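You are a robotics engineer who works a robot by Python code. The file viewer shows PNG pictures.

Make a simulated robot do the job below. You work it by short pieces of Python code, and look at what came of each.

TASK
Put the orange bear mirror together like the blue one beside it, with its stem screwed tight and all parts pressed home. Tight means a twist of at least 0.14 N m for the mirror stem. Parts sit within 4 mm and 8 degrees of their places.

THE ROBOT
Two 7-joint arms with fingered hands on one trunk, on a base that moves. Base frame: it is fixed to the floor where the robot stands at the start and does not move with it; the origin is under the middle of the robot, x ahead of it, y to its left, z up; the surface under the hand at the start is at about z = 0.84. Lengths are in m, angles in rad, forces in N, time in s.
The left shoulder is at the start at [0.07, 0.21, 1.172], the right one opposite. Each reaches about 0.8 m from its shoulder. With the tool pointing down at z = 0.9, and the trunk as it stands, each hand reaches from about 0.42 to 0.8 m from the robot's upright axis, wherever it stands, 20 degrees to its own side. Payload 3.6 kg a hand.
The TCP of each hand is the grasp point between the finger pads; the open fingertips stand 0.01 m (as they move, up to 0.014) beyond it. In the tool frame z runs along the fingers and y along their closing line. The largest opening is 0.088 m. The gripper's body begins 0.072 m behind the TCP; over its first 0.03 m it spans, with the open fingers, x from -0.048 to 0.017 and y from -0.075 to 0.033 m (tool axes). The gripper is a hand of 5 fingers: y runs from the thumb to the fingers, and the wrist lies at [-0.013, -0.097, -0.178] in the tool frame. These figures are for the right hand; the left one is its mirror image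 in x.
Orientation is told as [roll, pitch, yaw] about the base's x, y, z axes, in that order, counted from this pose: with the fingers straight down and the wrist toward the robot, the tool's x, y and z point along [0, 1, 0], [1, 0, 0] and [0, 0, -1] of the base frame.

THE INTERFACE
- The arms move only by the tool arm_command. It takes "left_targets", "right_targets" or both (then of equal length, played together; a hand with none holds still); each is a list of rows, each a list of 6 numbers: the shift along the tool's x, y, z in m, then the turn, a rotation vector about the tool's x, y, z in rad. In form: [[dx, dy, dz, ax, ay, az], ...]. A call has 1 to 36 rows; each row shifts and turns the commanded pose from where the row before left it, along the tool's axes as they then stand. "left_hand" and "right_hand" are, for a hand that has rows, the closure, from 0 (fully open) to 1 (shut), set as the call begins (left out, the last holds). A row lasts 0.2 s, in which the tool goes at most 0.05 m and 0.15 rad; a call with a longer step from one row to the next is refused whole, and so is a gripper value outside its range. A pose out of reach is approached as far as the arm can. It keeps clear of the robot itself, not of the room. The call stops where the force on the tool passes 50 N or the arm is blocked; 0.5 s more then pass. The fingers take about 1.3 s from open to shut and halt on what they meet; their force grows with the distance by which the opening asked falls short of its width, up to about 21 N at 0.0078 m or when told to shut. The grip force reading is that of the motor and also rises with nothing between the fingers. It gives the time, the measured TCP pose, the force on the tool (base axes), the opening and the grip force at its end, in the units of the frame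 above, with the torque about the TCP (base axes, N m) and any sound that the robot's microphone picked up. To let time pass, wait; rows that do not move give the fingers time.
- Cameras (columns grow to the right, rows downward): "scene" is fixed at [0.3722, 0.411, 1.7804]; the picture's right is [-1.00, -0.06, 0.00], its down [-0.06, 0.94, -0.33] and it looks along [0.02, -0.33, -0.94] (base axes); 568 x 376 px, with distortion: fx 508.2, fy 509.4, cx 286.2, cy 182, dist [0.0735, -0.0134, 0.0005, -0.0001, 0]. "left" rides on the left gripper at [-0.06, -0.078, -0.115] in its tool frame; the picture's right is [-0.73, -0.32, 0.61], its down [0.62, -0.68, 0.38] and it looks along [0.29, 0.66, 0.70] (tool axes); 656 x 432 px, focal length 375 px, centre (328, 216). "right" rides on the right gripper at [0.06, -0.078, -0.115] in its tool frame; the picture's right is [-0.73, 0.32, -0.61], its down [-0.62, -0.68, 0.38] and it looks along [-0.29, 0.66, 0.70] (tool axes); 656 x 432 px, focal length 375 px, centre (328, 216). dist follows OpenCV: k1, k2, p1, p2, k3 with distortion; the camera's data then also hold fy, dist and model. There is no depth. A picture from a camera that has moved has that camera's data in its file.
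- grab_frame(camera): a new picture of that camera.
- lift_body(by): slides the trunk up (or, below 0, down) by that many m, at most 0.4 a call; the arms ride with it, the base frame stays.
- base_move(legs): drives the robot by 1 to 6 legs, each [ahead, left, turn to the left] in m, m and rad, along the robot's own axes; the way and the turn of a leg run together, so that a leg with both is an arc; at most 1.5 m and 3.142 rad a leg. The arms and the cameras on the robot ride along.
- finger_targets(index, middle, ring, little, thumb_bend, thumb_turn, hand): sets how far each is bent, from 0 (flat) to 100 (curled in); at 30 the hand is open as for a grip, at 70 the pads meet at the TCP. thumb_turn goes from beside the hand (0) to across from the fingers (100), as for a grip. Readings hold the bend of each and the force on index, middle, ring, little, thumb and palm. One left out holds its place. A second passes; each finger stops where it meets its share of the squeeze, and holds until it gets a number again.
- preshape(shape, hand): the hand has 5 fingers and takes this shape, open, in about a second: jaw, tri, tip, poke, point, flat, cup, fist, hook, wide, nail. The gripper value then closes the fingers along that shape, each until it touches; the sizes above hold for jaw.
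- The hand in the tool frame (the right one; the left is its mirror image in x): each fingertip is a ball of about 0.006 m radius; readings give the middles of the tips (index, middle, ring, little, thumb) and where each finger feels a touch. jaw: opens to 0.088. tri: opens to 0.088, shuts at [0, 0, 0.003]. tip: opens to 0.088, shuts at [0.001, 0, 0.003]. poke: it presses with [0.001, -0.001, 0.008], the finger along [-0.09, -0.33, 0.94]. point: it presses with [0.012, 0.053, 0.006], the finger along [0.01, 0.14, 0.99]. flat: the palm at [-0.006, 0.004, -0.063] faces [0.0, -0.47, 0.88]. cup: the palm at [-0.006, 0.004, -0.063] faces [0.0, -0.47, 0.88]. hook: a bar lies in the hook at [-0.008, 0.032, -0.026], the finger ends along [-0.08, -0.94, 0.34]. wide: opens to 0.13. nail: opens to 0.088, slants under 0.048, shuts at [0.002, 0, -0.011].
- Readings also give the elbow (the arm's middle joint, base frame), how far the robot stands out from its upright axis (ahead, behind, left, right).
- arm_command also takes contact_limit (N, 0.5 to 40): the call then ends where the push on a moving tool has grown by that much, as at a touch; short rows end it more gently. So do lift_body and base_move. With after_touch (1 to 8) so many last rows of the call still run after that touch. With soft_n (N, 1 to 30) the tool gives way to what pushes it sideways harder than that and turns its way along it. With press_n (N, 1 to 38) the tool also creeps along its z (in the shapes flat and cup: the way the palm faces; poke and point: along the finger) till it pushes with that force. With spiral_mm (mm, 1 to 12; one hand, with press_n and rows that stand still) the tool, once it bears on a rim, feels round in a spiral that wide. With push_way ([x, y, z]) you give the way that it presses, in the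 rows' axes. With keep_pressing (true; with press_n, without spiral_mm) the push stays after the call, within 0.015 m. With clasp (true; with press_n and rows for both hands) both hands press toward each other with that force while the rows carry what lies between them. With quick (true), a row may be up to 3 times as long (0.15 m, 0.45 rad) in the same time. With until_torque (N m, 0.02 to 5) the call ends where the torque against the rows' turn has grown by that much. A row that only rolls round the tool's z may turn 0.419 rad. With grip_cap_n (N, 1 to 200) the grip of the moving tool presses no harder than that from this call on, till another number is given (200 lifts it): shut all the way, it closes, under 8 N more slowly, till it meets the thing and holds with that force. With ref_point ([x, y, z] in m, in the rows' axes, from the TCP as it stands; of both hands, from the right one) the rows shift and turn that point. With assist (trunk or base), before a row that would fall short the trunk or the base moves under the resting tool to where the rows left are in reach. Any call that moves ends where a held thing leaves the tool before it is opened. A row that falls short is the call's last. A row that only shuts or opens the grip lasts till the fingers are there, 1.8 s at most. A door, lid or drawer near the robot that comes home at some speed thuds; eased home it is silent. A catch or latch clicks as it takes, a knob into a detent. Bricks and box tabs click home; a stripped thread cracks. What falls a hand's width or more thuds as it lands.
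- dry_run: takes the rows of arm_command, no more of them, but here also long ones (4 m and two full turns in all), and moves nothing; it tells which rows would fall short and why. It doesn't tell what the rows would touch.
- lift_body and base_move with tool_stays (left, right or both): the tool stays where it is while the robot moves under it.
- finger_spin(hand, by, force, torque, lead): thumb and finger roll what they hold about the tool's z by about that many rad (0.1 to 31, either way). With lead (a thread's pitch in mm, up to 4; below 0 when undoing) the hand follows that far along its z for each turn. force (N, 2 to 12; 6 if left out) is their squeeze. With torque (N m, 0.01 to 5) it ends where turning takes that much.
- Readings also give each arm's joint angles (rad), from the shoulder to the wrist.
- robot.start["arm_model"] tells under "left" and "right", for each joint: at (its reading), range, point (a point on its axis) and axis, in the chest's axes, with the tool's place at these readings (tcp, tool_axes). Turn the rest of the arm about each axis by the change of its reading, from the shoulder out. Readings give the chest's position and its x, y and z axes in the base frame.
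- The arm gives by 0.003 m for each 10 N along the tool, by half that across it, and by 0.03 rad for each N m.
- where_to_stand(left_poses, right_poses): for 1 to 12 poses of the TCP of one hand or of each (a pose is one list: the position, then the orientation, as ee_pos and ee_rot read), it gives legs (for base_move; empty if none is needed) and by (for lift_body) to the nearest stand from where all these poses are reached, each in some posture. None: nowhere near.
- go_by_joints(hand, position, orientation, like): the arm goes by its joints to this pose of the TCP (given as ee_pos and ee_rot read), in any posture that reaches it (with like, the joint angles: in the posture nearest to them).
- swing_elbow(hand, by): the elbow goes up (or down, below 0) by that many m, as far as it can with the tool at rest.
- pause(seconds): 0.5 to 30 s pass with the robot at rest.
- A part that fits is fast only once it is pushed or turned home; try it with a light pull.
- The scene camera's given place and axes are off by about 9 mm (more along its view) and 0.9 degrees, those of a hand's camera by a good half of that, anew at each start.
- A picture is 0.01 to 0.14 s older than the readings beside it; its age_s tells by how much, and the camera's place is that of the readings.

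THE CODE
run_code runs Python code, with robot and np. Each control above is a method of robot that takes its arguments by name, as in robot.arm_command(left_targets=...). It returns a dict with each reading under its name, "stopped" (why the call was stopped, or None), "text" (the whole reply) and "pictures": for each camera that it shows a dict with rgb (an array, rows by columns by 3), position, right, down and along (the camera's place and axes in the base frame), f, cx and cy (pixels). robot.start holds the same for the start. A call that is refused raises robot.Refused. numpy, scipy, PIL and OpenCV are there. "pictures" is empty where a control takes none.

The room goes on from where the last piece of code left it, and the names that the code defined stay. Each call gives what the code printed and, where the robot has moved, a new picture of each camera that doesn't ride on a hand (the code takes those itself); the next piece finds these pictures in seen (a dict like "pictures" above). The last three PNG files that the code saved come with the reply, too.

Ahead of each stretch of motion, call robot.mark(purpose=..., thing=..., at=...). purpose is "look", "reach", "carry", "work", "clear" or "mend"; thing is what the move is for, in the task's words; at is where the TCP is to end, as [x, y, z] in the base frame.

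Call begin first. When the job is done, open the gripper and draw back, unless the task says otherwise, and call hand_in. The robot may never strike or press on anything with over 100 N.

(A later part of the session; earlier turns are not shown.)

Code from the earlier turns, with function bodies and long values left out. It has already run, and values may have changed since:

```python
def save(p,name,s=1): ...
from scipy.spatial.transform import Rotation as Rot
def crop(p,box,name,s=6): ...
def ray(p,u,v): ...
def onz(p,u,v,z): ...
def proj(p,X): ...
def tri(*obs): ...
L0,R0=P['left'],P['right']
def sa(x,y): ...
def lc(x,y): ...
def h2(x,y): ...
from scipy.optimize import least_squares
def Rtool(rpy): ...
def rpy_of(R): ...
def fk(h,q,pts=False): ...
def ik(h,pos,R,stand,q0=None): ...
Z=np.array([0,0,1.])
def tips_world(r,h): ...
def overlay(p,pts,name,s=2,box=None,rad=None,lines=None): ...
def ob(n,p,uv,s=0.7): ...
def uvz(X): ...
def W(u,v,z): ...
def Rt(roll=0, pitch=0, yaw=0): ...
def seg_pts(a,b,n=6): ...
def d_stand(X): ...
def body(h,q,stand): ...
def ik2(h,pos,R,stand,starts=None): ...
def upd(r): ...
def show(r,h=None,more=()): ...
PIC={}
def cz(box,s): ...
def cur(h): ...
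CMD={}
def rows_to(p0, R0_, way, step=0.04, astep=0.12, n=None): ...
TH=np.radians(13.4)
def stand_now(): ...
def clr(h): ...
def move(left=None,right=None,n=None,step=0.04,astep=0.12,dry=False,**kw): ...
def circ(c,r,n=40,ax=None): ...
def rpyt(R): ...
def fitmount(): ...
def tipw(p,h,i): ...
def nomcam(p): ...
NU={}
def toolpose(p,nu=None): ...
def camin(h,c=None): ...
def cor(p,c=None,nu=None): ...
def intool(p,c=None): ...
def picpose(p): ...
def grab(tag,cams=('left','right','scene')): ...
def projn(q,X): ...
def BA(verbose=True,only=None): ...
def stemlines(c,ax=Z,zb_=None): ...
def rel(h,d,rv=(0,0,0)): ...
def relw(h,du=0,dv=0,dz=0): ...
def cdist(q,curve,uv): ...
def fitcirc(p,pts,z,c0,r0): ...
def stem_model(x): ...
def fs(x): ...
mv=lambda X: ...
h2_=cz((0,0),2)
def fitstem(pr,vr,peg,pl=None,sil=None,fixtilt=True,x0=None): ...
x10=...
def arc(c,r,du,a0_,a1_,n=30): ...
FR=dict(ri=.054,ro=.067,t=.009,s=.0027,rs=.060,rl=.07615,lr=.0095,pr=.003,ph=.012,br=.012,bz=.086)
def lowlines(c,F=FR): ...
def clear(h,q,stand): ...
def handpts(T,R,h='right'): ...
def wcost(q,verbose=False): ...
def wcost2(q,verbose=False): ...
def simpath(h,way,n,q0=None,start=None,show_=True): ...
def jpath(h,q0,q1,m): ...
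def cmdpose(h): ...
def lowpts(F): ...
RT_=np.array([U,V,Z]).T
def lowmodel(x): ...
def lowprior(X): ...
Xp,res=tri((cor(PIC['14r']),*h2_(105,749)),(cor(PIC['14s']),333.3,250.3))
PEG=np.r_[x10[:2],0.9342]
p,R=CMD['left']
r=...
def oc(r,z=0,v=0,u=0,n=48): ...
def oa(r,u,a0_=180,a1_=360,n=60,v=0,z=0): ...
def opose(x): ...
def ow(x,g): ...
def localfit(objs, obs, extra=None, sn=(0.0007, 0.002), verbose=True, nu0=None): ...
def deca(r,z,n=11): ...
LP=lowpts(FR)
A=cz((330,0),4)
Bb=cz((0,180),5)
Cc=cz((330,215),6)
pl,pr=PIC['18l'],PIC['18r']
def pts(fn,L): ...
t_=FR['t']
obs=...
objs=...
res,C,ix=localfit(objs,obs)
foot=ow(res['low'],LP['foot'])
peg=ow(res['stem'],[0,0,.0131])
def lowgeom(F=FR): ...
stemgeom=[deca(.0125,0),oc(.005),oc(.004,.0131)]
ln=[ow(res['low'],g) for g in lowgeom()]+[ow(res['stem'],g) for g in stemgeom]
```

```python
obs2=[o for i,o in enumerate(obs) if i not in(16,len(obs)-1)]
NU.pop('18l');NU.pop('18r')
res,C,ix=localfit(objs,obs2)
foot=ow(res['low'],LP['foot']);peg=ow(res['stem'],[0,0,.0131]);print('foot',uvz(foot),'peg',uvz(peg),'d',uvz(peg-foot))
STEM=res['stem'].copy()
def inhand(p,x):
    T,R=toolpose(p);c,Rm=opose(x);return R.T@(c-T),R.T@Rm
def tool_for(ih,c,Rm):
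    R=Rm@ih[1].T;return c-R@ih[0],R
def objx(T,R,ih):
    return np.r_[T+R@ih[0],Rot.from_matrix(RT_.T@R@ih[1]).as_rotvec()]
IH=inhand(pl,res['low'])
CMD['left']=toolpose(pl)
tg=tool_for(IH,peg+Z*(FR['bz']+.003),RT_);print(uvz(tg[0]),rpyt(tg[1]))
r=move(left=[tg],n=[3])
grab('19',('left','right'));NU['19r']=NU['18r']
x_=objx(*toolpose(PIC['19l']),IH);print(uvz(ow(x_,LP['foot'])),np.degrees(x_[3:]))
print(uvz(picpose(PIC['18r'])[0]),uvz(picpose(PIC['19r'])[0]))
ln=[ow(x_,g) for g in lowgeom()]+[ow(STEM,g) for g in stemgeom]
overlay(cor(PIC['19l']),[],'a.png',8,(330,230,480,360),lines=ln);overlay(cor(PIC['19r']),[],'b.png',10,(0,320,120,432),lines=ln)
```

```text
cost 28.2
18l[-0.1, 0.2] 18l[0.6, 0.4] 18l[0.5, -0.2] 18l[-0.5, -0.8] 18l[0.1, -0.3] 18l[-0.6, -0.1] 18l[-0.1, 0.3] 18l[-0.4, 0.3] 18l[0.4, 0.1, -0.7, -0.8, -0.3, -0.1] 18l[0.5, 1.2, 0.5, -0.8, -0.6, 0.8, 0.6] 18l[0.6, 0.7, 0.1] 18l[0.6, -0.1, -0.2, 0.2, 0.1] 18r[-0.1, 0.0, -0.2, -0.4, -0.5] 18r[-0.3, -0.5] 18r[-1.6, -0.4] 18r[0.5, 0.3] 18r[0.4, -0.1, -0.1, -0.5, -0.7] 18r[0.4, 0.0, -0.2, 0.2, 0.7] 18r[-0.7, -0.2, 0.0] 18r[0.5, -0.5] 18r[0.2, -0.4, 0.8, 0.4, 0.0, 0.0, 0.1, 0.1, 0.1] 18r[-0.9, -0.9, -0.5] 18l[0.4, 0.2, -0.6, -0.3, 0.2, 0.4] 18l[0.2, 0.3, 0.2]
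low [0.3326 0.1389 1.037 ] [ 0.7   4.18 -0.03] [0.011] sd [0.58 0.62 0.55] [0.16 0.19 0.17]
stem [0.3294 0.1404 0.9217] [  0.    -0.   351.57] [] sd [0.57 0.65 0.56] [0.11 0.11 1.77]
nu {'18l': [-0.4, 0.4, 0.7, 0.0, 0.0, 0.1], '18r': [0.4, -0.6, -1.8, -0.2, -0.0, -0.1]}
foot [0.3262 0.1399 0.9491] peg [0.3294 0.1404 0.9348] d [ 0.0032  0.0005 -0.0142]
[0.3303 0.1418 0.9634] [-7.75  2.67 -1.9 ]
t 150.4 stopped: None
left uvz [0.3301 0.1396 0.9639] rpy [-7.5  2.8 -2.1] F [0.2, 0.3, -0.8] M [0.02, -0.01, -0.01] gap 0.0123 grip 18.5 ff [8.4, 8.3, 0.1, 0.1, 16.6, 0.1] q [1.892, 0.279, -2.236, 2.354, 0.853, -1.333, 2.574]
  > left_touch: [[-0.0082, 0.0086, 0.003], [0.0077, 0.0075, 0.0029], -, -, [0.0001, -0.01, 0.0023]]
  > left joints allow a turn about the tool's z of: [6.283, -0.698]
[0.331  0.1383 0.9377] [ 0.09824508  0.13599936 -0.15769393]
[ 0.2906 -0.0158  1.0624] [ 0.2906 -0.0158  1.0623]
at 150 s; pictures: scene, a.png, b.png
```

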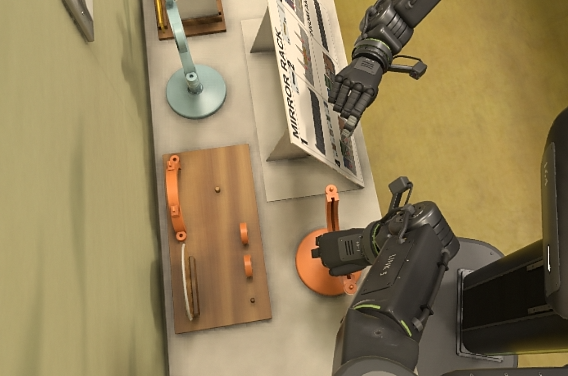

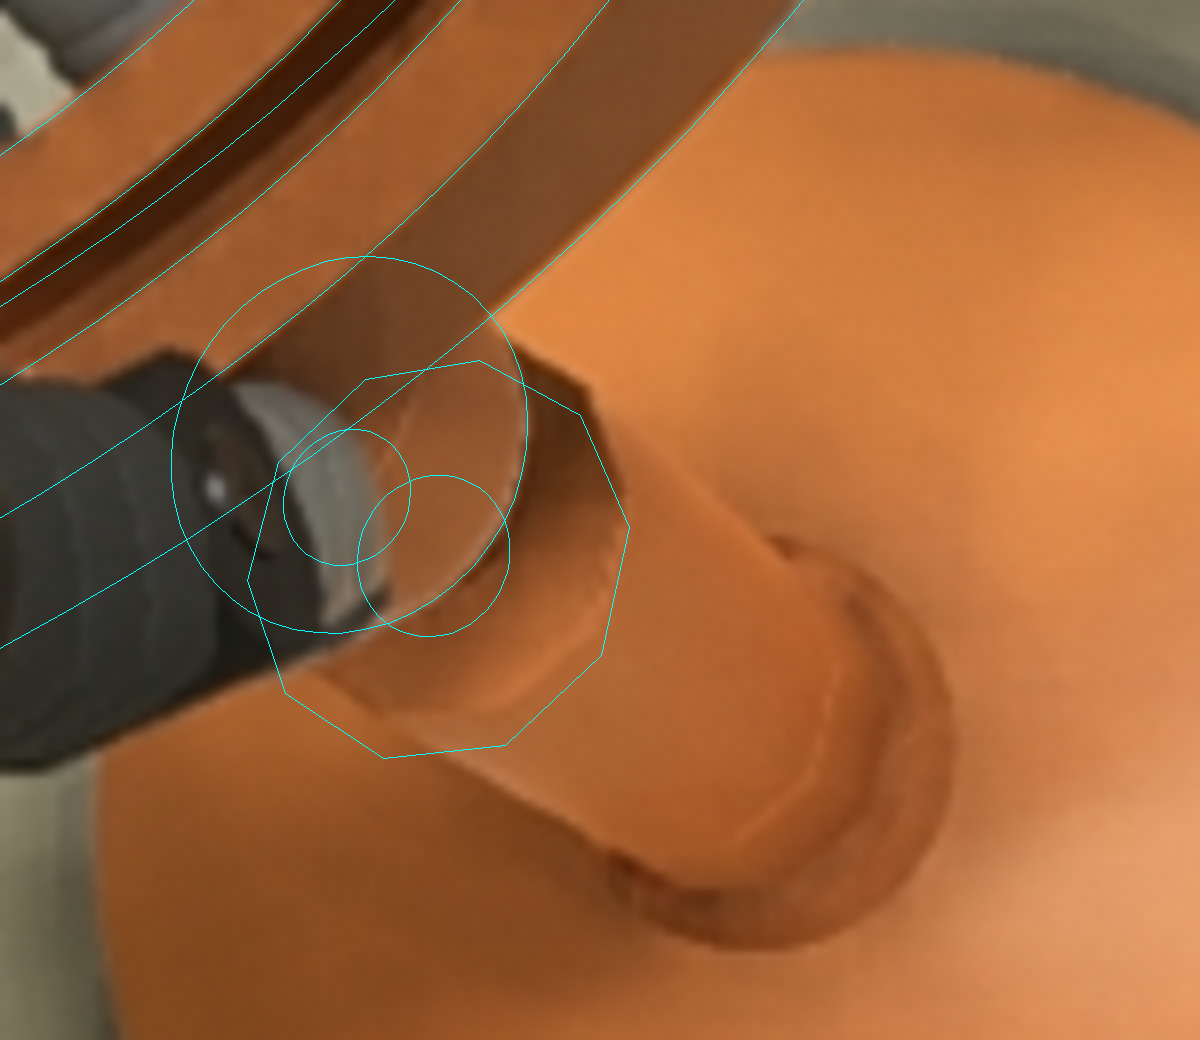

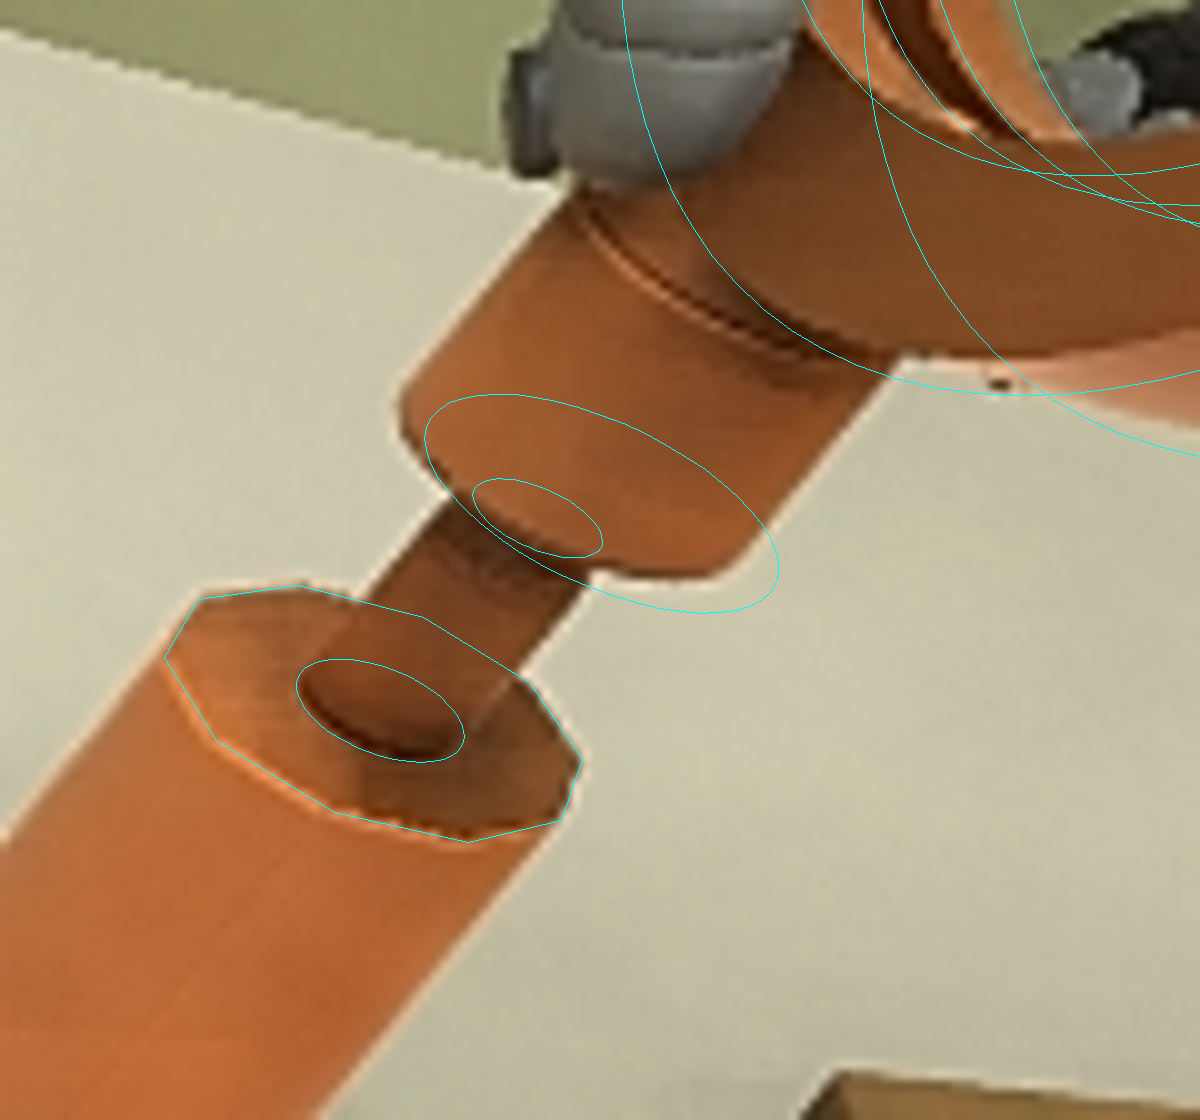

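```python
A8=cz((330,230),8);B10=cz((0,320),10);pl,pr=PIC['19l'],PIC['19r']
obs3=[(pl,)+o[1:] for o in obs2 if o[0]['tag']=='18l' and o[1]=='low']+[(pr,)+o[1:] for o in obs2 if o[0]['tag']=='18r' and o[1]=='stem']
obs3+=[(pl,'stem',deca(.0125,0),pts(A8,[(587,385),(625,497),(597,622),(505,708),(385,715)]),.6),(pl,'stem',deca(.0125,-.0448),pts(A8,[(838,670),(815,772),(735,840)]),.8),
 (pr,'low',oc(.011,-FR['bz']),pts(B10,[(398,412),(420,462),(620,574),(690,578),(730,563)]),.5),
 (pr,'low',oa(FR['ro'],-t_),pts(B10,[(990,358),(1100,350)]),.7),(pr,'low',oa(FR['ri'],-t_),pts(B10,[(1060,141),(1160,136)]),.7)]
objs={'low':(np.r_[peg+Z*.091,0,0,0,.011],np.r_[[.01]*3,[.01]*3,.0002]),'stem':(STEM,np.r_[.0005,.0005,.0005,.002,.002,.05])}
res,C,ix=localfit(objs,obs3,sn=(.001,.002))
foot=ow(res['low'],LP['foot']);peg=ow(res['stem'],[0,0,.0131]);print('foot',uvz(foot),'peg',uvz(peg),'d',uvz(peg-foot))
```

```text
cost 18.5
19l[-0.1, 0.2] 19l[0.7, 0.3] 19l[0.5, -0.1] 19l[-0.6, -0.7] 19l[0.0, -0.3] 19l[-0.6, -0.2] 19l[-0.1, 0.4] 19l[-0.5, 0.4] 19l[0.5, 0.2, -0.6, -0.7, -0.3, -0.2] 19l[0.4, 1.2, 0.5, -0.8, -0.7, 0.7, 0.5] 19l[0.3, 0.4, -0.1] 19l[0.5, -0.1, -0.2, 0.2, 0.1] 19r[0.4, -0.6] 19r[0.3, -0.2, 0.7, 0.4, 0.1, 0.1, 0.1, 0.1, -0.1] 19r[-0.9, -0.8, -0.3] 19l[0.2, -0.5, -0.0, 0.3, -0.3] 19l[0.1, 0.0, -0.3] 19r[-0.4, -0.0, 0.1, -0.2, -0.4] 19r[0.2, -0.2] 19r[-0.0, -0.6]
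low [0.3292 0.1391 1.0267] [ 0.08  0.14 -0.29] [0.0111] sd [0.55 0.53 0.46] [0.16 0.2  0.2 ]
stem [0.3297 0.1403 0.9215] [ -0.     0.   350.27] [] sd [0.47 0.44 0.44] [0.11 0.11 1.66]
nu {'19l': [-2.2, 0.5, 0.7, 0.0, 0.0, 0.0], '19r': [0.6, -0.9, -1.7, -0.2, -0.1, -0.1]}
foot [0.329  0.1392 0.9385] peg [0.3297 0.1403 0.9346] d [ 0.0007  0.0011 -0.0039]
at 150 s; pictures: none, as the robot has not moved
```

```python
IH=inhand(pl,res['low']);CMD['left']=toolpose(pl)
r=move(left=[relw('left',.0007,.0011,-.001),relw('left',.0007,.0011,-.019)],n=[2,8],contact_limit=4)
grab('20',('left','right'));NU['20r']=NU['19r']
x_=objx(*toolpose(PIC['20l']),IH);print(uvz(ow(x_,LP['foot'])),np.degrees(x_[3:]))
ln=[ow(STEM,g) for g in stemgeom]
overlay(cor(PIC['20l']),[],'a.png',3,(130,0,560,432),lines=[ow(x_,g) for g in lowgeom()]);overlay(cor(PIC['20r']),[],'b.png',10,(0,320,120,432),lines=ln)
```

```text
t 153.2 stopped: stopped in row 10 (left hand): the force on the tool changed by as much as was asked; the commanded pose now lies on the row's line, as far along as the tool got
left uvz [0.3307 0.1419 0.9462] rpy [-7.5  2.7 -2. ] F [-0.3, 0.5, 2.1] M [0.01, 0.0, 0.02] gap 0.0125 grip 17.9 ff [8.5, 10.7, 0.0, 0.1, 17.2, 0.0] q [1.843, 0.272, -2.264, 2.334, 0.799, -1.339, 2.588]
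  > left_touch: [[-0.0057, 0.0082, 0.0032], [0.0046, 0.0073, 0.0057], -, -, [-0.0005, -0.0101, 0.0024]]
  > left joints allow a turn about the tool's z of: [6.283, -0.698]
  > heard: snap
  > stopped in row 10 (left hand): the force on the tool changed by as much as was asked; the commanded pose now lies on the row's line, as far along as the tool got
[0.3305 0.1392 0.9205] [ 0.04367064  0.04227625 -0.30026274]
at 153 s; pictures: scene, a.png, b.png
```

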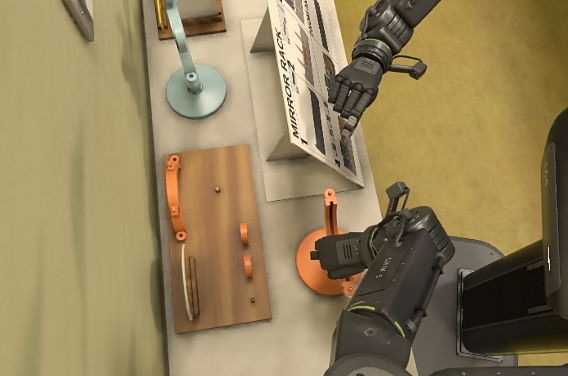

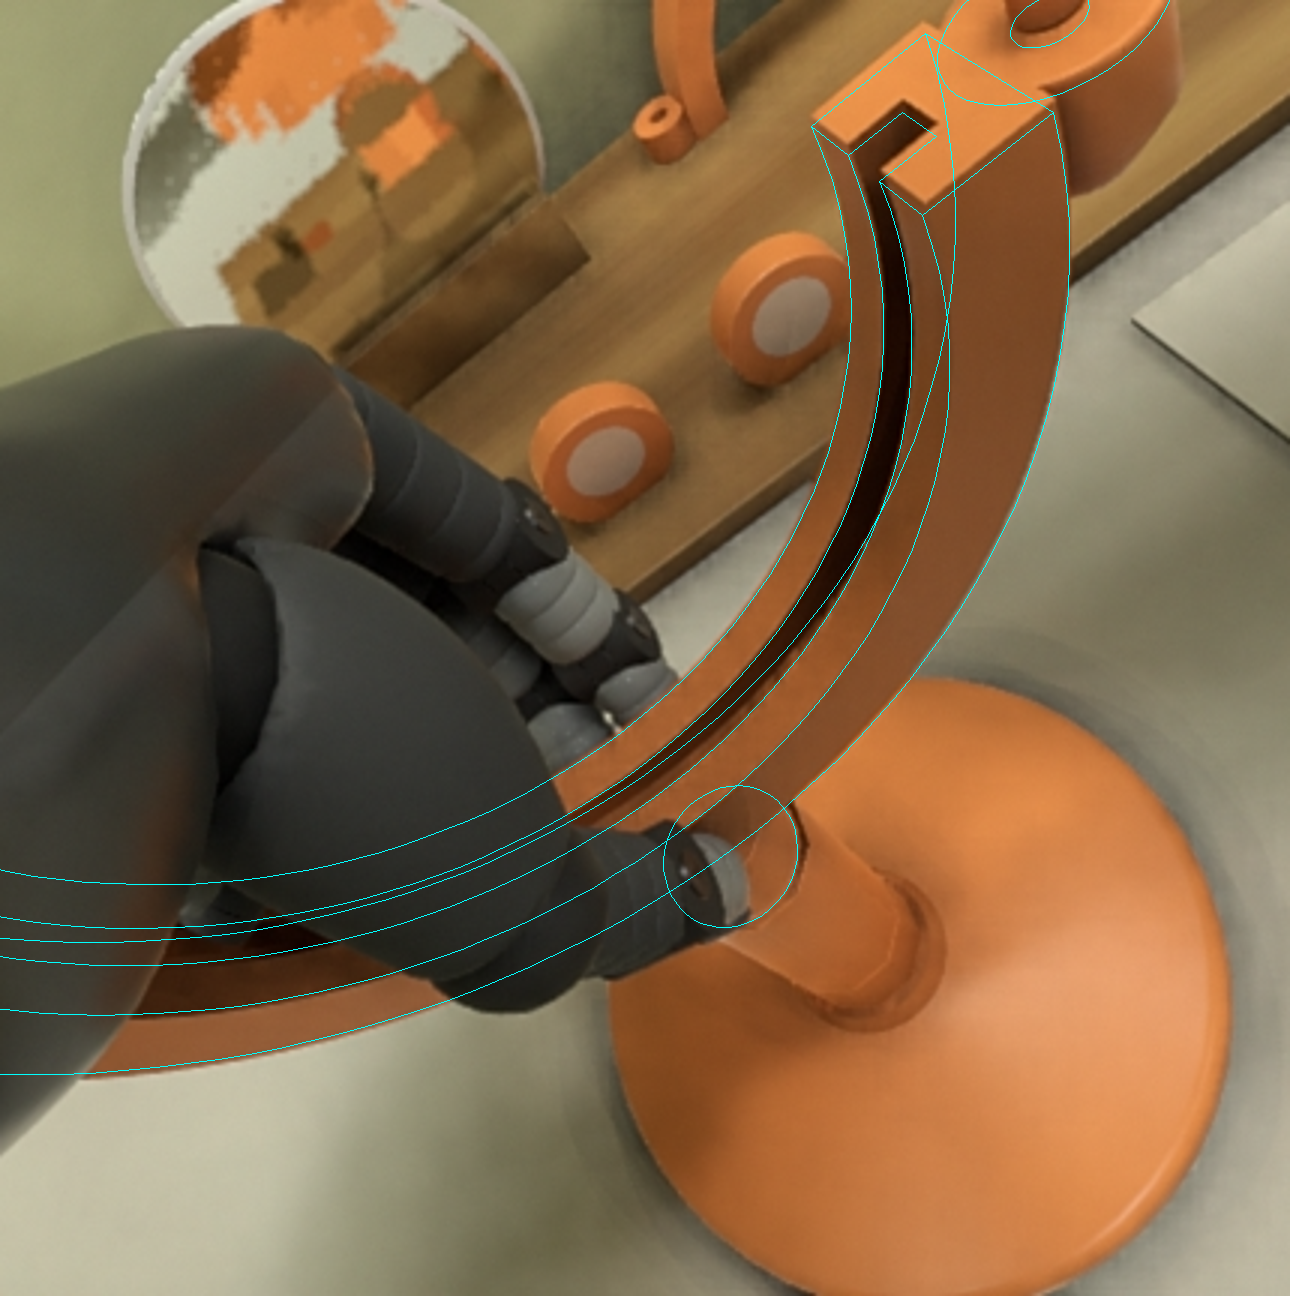

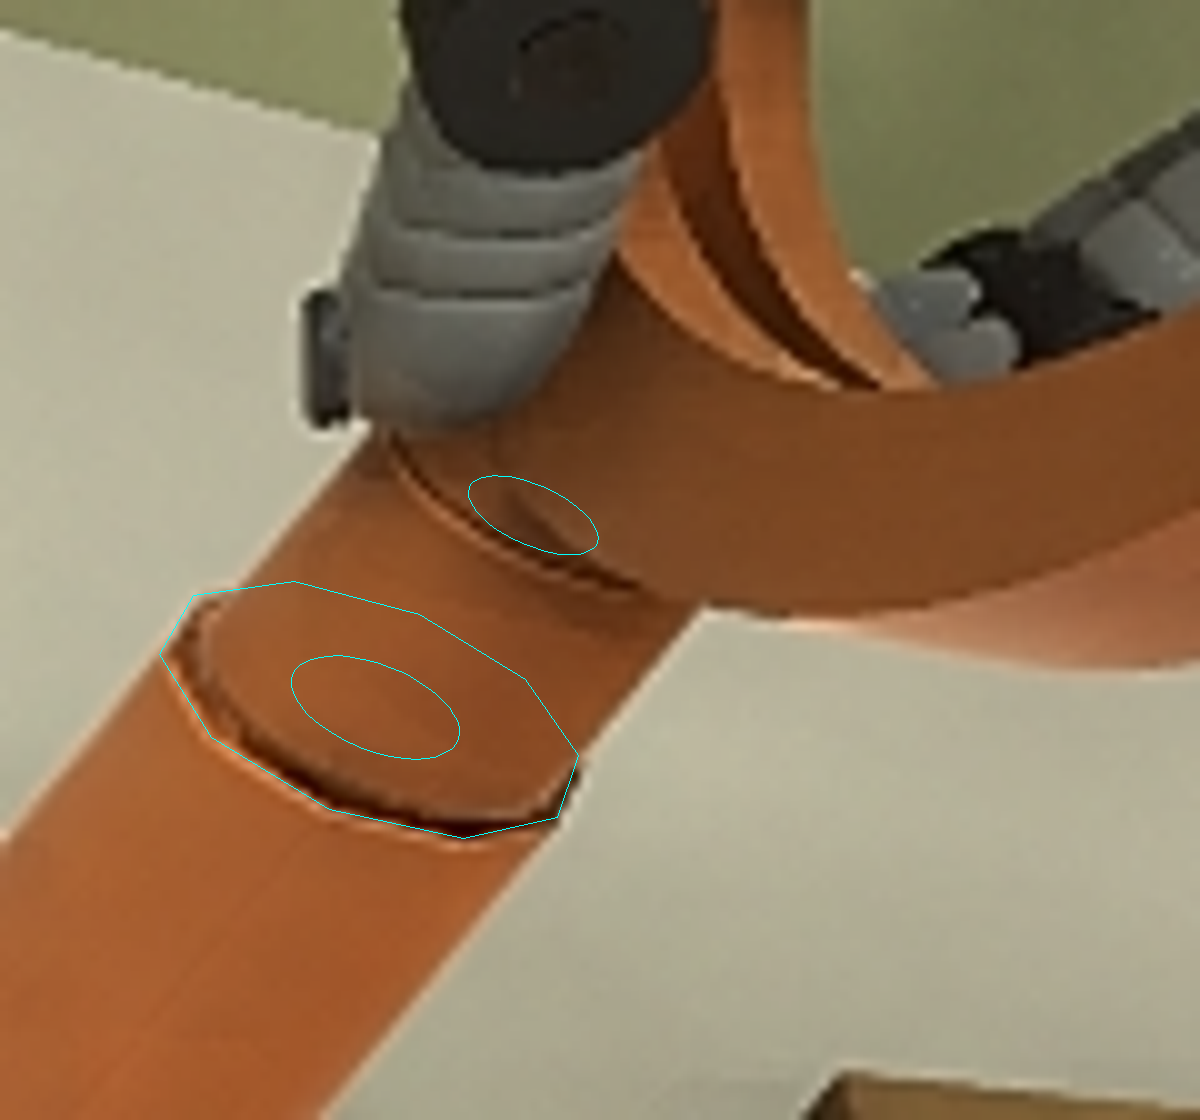

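```python
robot.mark(purpose='work',thing='lower frame half',at=[float(v) for v in cur('left')[0]])
dn=lambda h:[float(v) for v in cur(h)[1].T@[0,0,-1.]]
r=show(robot.arm_command(left_targets=[[0.]*6]*5,press_n=10,push_way=dn('left')),'left')
grab('21');
T,R=toolpose(PIC['18l']);q=cor(PIC['18r'])
for xy in[(1035,355),(1025,410),(1002,440),(960,510),(870,590),(800,640),(745,570),(1000,150),(310,670),(375,490),(475,290)]:
    o,d=ray(q,*Bb(*xy));o_,d_=R.T@(o-T),R.T@d
    print(xy,[(o_+d_*(xp-o_[0])/d_[0]).round(3).tolist() for xp in(-.01,.005)])
crop(PIC['21r'],(0,180,260,432),'a.png',5);crop(PIC['21l'],(150,0,440,200),'b.png',5);crop(PIC['15s'],(160,220,230,340),'c.png',10)
```

```text
t 154.4 stopped: None
left uvz [0.3309 0.1414 0.9454] rpy [-7.7  2.7 -1.9] F [-0.1, 0.8, 9.2] M [-0.03, -0.02, 0.0] gap 0.0124 grip 18.2 ff [8.3, 10.6, 0.1, 0.1, 18.0, 0.0] q [1.84, 0.272, -2.265, 2.332, 0.794, -1.34, 2.588]
  > left_mean force: [0.46, 0.46, 6.25]
  > left_touch: [[-0.006, 0.0079, 0.0037], [0.0055, 0.0081, 0.0053], -, -, [-0.0003, -0.0092, 0.0023]]
  > right_mean force: [-0.07, -0.22, -0.12]
  > left joints allow a turn about the tool's z of: [6.283, -0.698]
(1035, 355) [[-0.01, 0.028, -0.075], [0.005, 0.039, -0.078]]
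(1025, 410) [[-0.01, 0.033, -0.068], [0.005, 0.045, -0.07]]
(1002, 440) [[-0.01, 0.033, -0.062], [0.005, 0.045, -0.065]]
(960, 510) [[-0.01, 0.035, -0.051], [0.005, 0.047, -0.052]]
(870, 590) [[-0.01, 0.031, -0.035], [0.005, 0.043, -0.035]]
(800, 640) [[-0.01, 0.027, -0.024], [0.005, 0.039, -0.024]]
(745, 570) [[-0.01, 0.012, -0.028], [0.005, 0.023, -0.028]]
(1000, 150) [[-0.01, -0.001, -0.093], [0.005, 0.009, -0.097]]
(310, 670) [[-0.01, -0.025, 0.007], [0.005, -0.016, 0.009]]
(375, 490) [[-0.01, -0.034, -0.013], [0.005, -0.026, -0.012]]
(475, 290) [[-0.01, -0.042, -0.036], [0.005, -0.035, -0.037]]
at 154 s; pictures: scene, a.png, b.png, c.png
```

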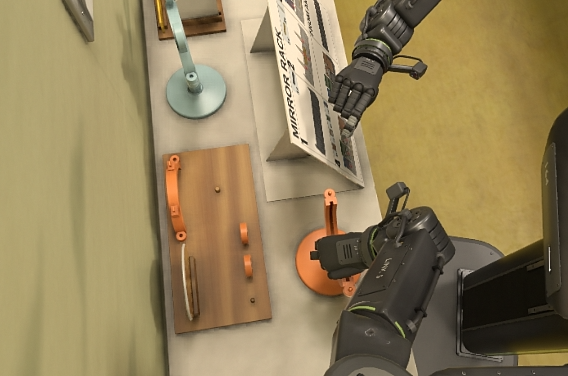

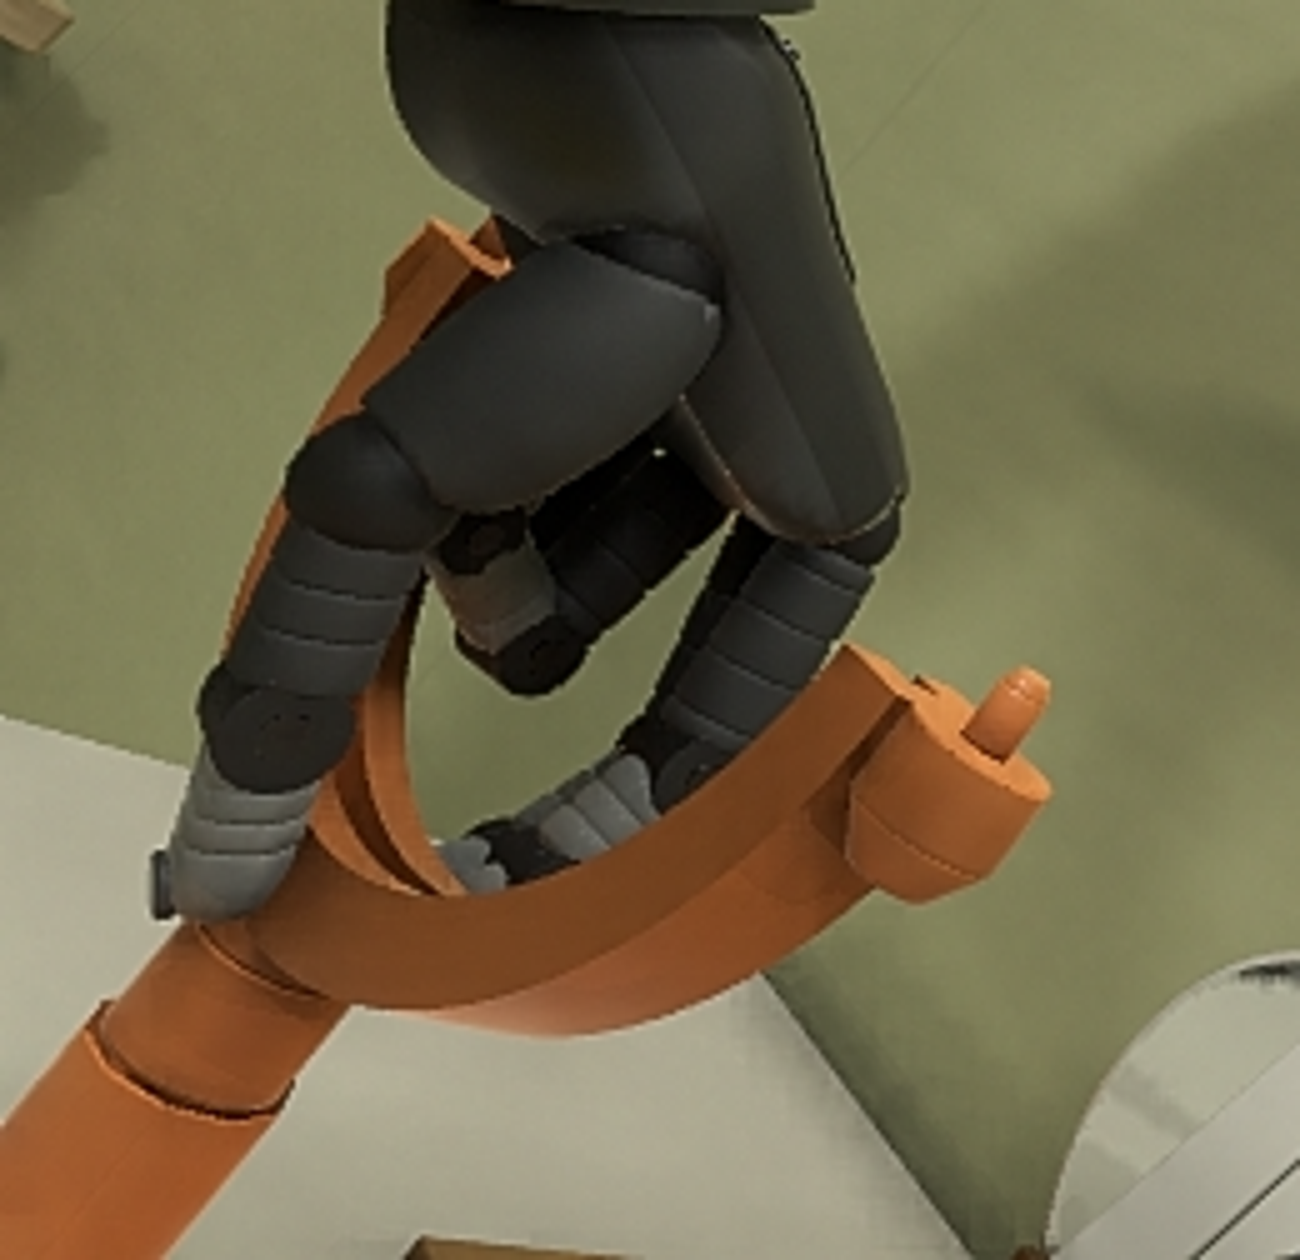

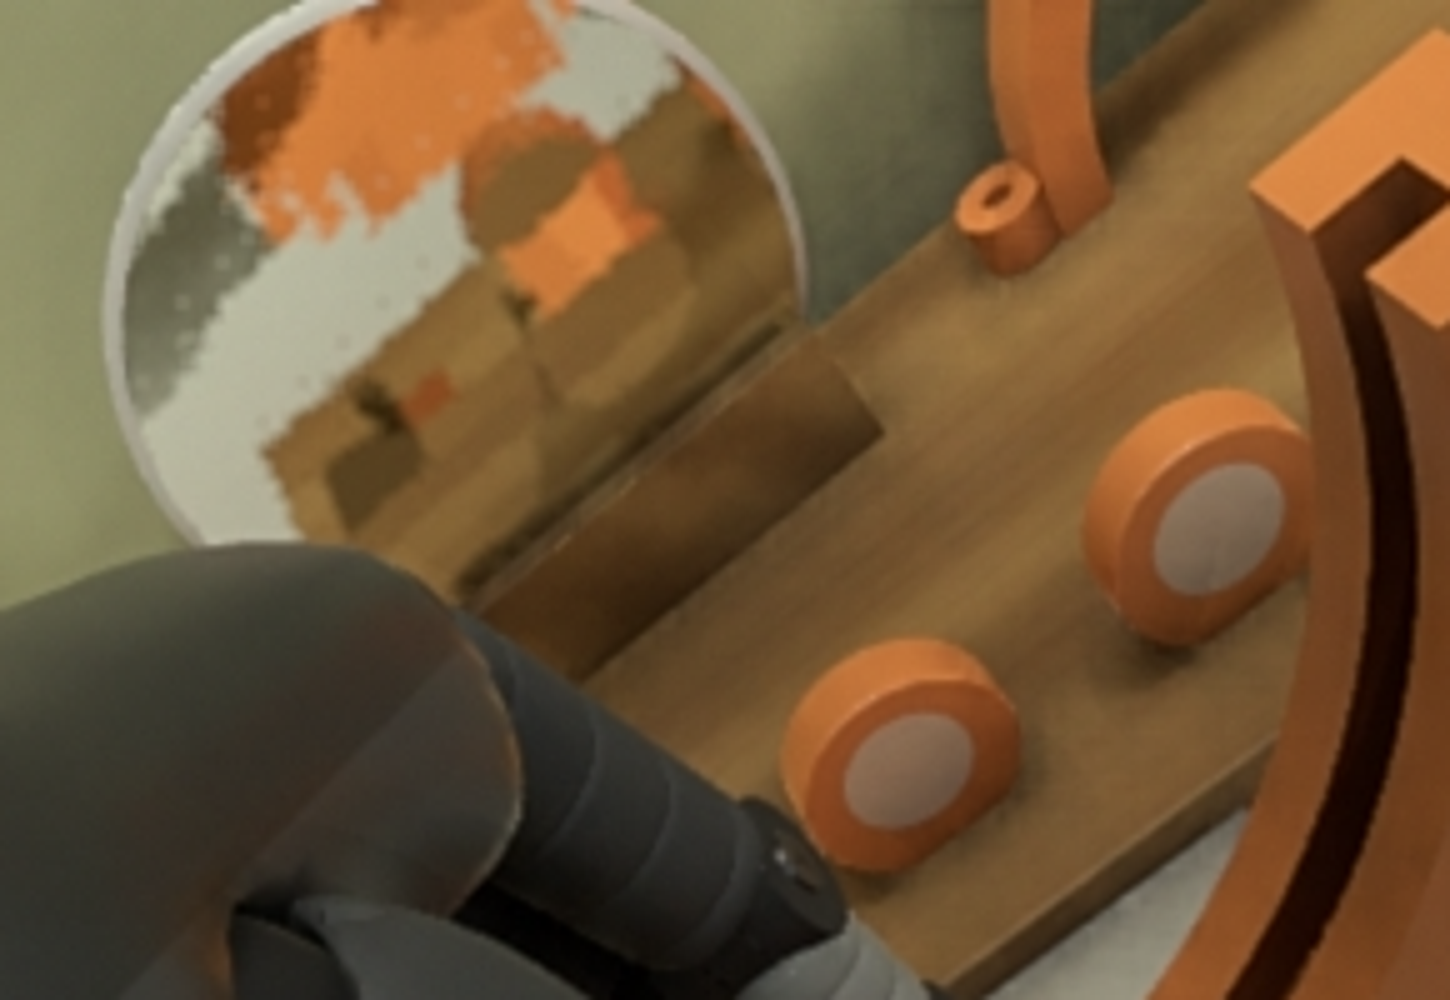

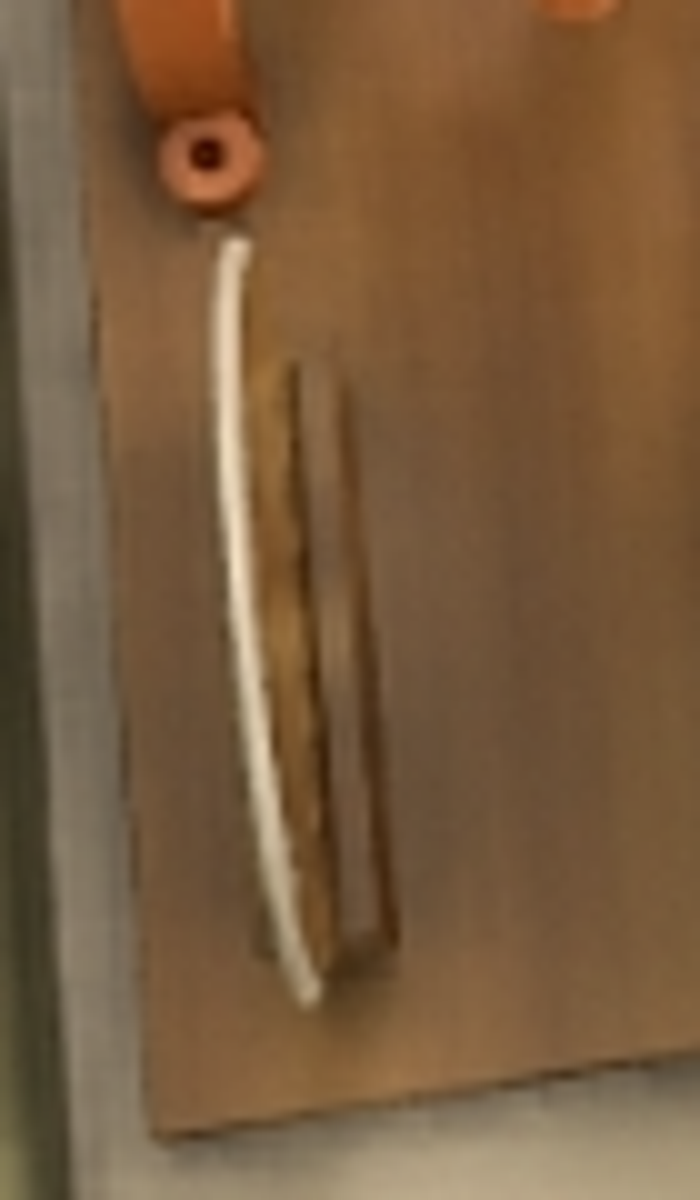

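```python
for pp_,uvs,z in[(PIC['1l'],[(925,860),(1125,628)],0.0),(PIC['1l'],[(890,422),(1140,100)],.841),(PIC['15l'],[(760,262),(1105,3)],.841),(PIC['2r'],[(5,62),(470,345)],.841),(PIC['14l'],[(453,835),(600,510)],.841),(R0,[(3,473),(640,708)],.841),(R0,[(3,450),(640,690)],.841)]:
    print(pp_['tag'],[uvz(onz(cor(pp_),*h2_(*xy),z)) for xy in uvs])
G5=cz((150,0),5);Sg=cz((160,220),10)
def gl(x,side): return oa(x[6],side*x[7]/2,0,360,90)
pl=PIC['21l']
ob21=[(pl,'g',lambda x:gl(x,1),pts(G5,[(104,330),(122,200),(180,100),(250,35)]),.7),(pl,'g',lambda x:gl(x,-1),pts(G5,[(125,330),(145,225),(200,135),(300,42),(640,30),(720,100),(775,190),(798,280)]),.7),
 (PIC['15s'],'g',lambda x:gl(x,0),pts(Sg,[(234,250),(228,420),(240,620),(270,840),(310,995)]),.5),
 (PIC['14l'],'g',lambda x:gl(x,-1),pts(h2_,[(545,440),(575,468),(610,478),(680,238),(703,270)]),1.),
 (PIC['18l'],'g',lambda x:gl(x,1),pts(h2_,[(359,145),(372,85),(410,40),(480,6)]),1.),(PIC['18l'],'g',lambda x:gl(x,-1),pts(h2_,[(366,150),(385,85),(430,38),(500,15),(570,32),(615,85)]),1.)]
res,C,ix=localfit({'g':(np.r_[W(.585,.147,.918),0,0,0,.0625,.004],np.r_[[.01]*3,1e-4,.1,.02,.002,.001])},ob21)
GL=res['g'].copy();print('top',uvz(ow(GL,[0,0,GL[6]])))
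overlay(cor(pl),[],'a.png',5,(150,0,440,200),lines=[ow(GL,gl(GL,s)) for s in(1,-1)])
```

```text
1l [array([0.6522, 0.841 , 0.    ]), array([0.6449, 0.3848, 0.    ])]
1l [array([0.6335, 0.4149, 0.841 ]), array([0.6331, 0.1592, 0.841 ])]
15l [array([ 0.6315, -0.0952,  0.841 ]), array([ 0.6294, -0.2525,  0.841 ])]
2r [array([0.6355, 0.3824, 0.841 ]), array([0.6322, 0.1981, 0.841 ])]
14l [array([0.6318, 0.4135, 0.841 ]), array([0.6324, 0.2201, 0.841 ])]
0r [array([0.6325, 0.0373, 0.841 ]), array([ 0.6309, -0.3223,  0.841 ])]
0r [array([0.6422, 0.0427, 0.841 ]), array([ 0.6421, -0.3202,  0.841 ])]
cost 20.3
21l[-0.9, -1.1, -0.7, -0.4] 21l[1.3, 1.0, 1.6, 0.5, -0.7, 0.3, 0.4, -0.1] 15s[-0.4, 0.0, -0.4, -0.1, -0.5] 14l[-1.1, 0.6, 0.6, -0.3, -0.1] 18l[-0.4, -0.3, 0.9, -0.1] 18l[0.4, -0.1, -0.6, -0.2, 0.4, 0.3]
g [0.5819 0.1482 0.913 ] [-0.   -4.89  0.16] [0.061  0.0094] sd [1.25 0.58 0.99] [0.01 0.87 0.53]
nu {'14l': [-0.4, -0.0, -0.1, 0.0, 0.0, 0.1], '15s': [0.3, -0.1, -0.0, 0.0, 0.0, 0.0], '18l': [-0.4, 0.1, 0.5, 0.0, 0.0, 0.0], '21l': [0.1, 0.1, 0.5, 0.0, -0.0, 0.0]}
top [0.5767 0.1482 0.9738]
at 154 s; pictures: a.png
```

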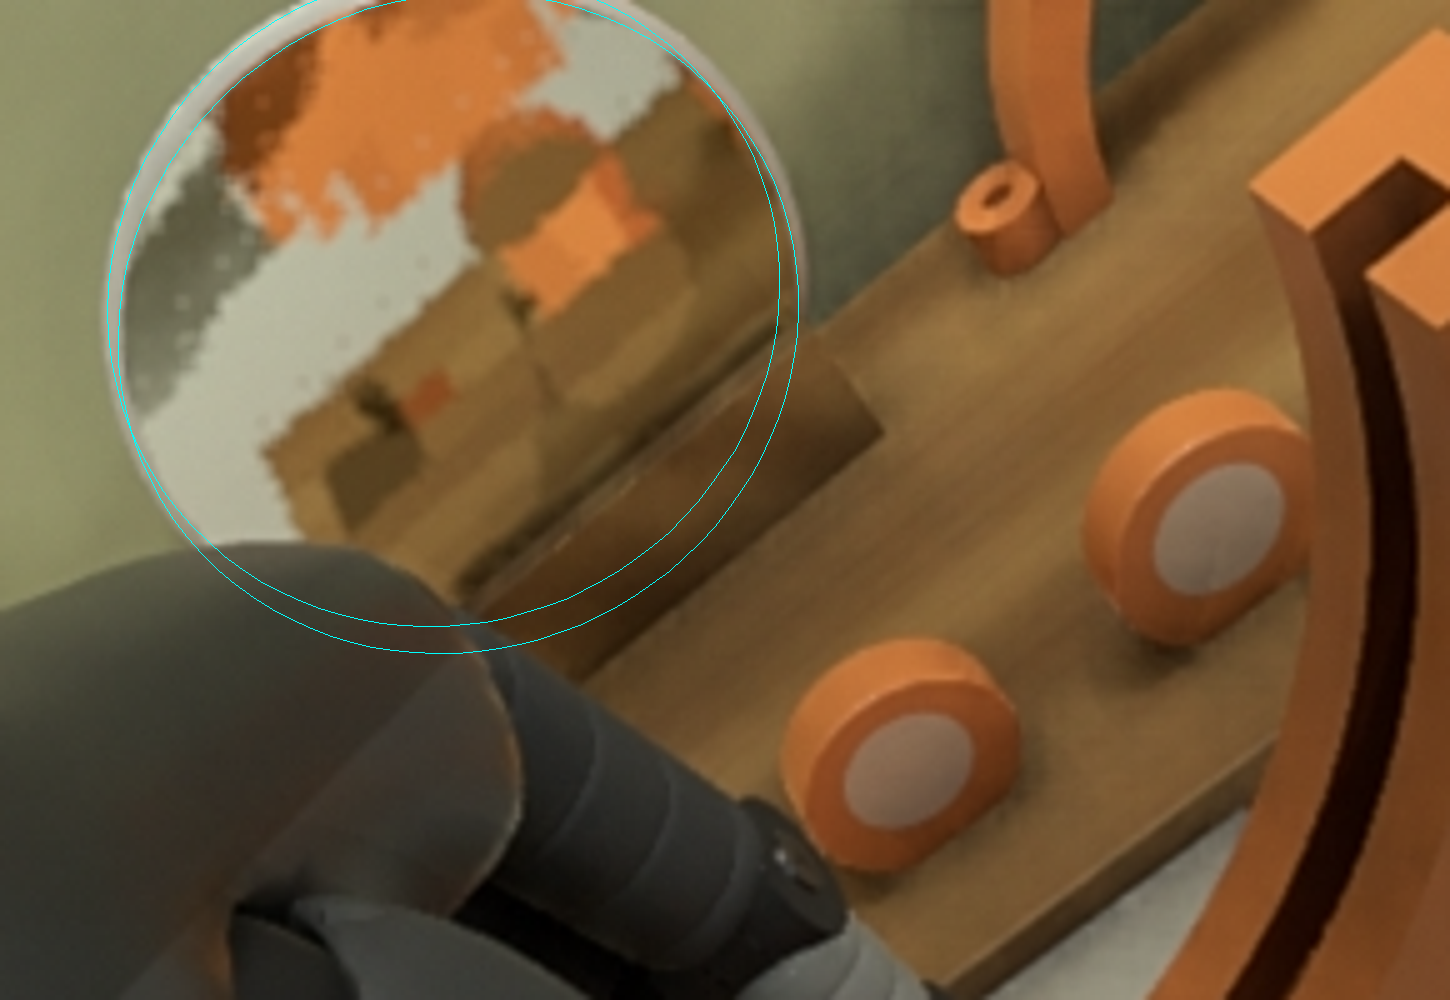

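```python
T_,R_=cmdpose('left');print(uvz(T_),rpyt(R_))
CMD['left']=(T_,toolpose(PIC['21l'])[1]);p,R=CMD['left']
robot.mark(purpose='clear',thing='lower frame half',at=[float(v) for v in p+[0,0,.075]])
r=move(left=[(p+[0,0,.003],R),(p+[0,0,.003],R),(p+[0,0,.04],R),(p+W(.012,0,.078),Rt(-7,2,-2))],n=[1,2,2,2],left_hand=0.6)
grab('22');
x_=np.r_[STEM[:3]+Z*FR['bz'],0,0,0]
overlay(cor(PIC['22l']),[],'a.png',3,(130,60,580,432),lines=[ow(x_,g) for g in lowgeom()]);crop(PIC['22r'],(0,180,260,432),'b.png',5)
```

```text
[0.3315 0.1413 0.9424] [-6.73  1.38 -3.18]
t 156.5 stopped: None
left uvz [0.3431 0.1398 1.0223] rpy [-7.2  2.2 -2. ] F [0.3, 0.0, -0.5] M [-0.01, 0.01, -0.01] gap 0.0347 grip 0.1 ff [0.0, 0.0, 0.1, 0.0, 0.0, 0.0] q [2.086, 0.325, -2.182, 2.377, 1.044, -1.267, 2.47]
  > left joints allow a turn about the tool's z of: [1.396, -1.745]
at 156 s; pictures: scene, a.png, b.png
```

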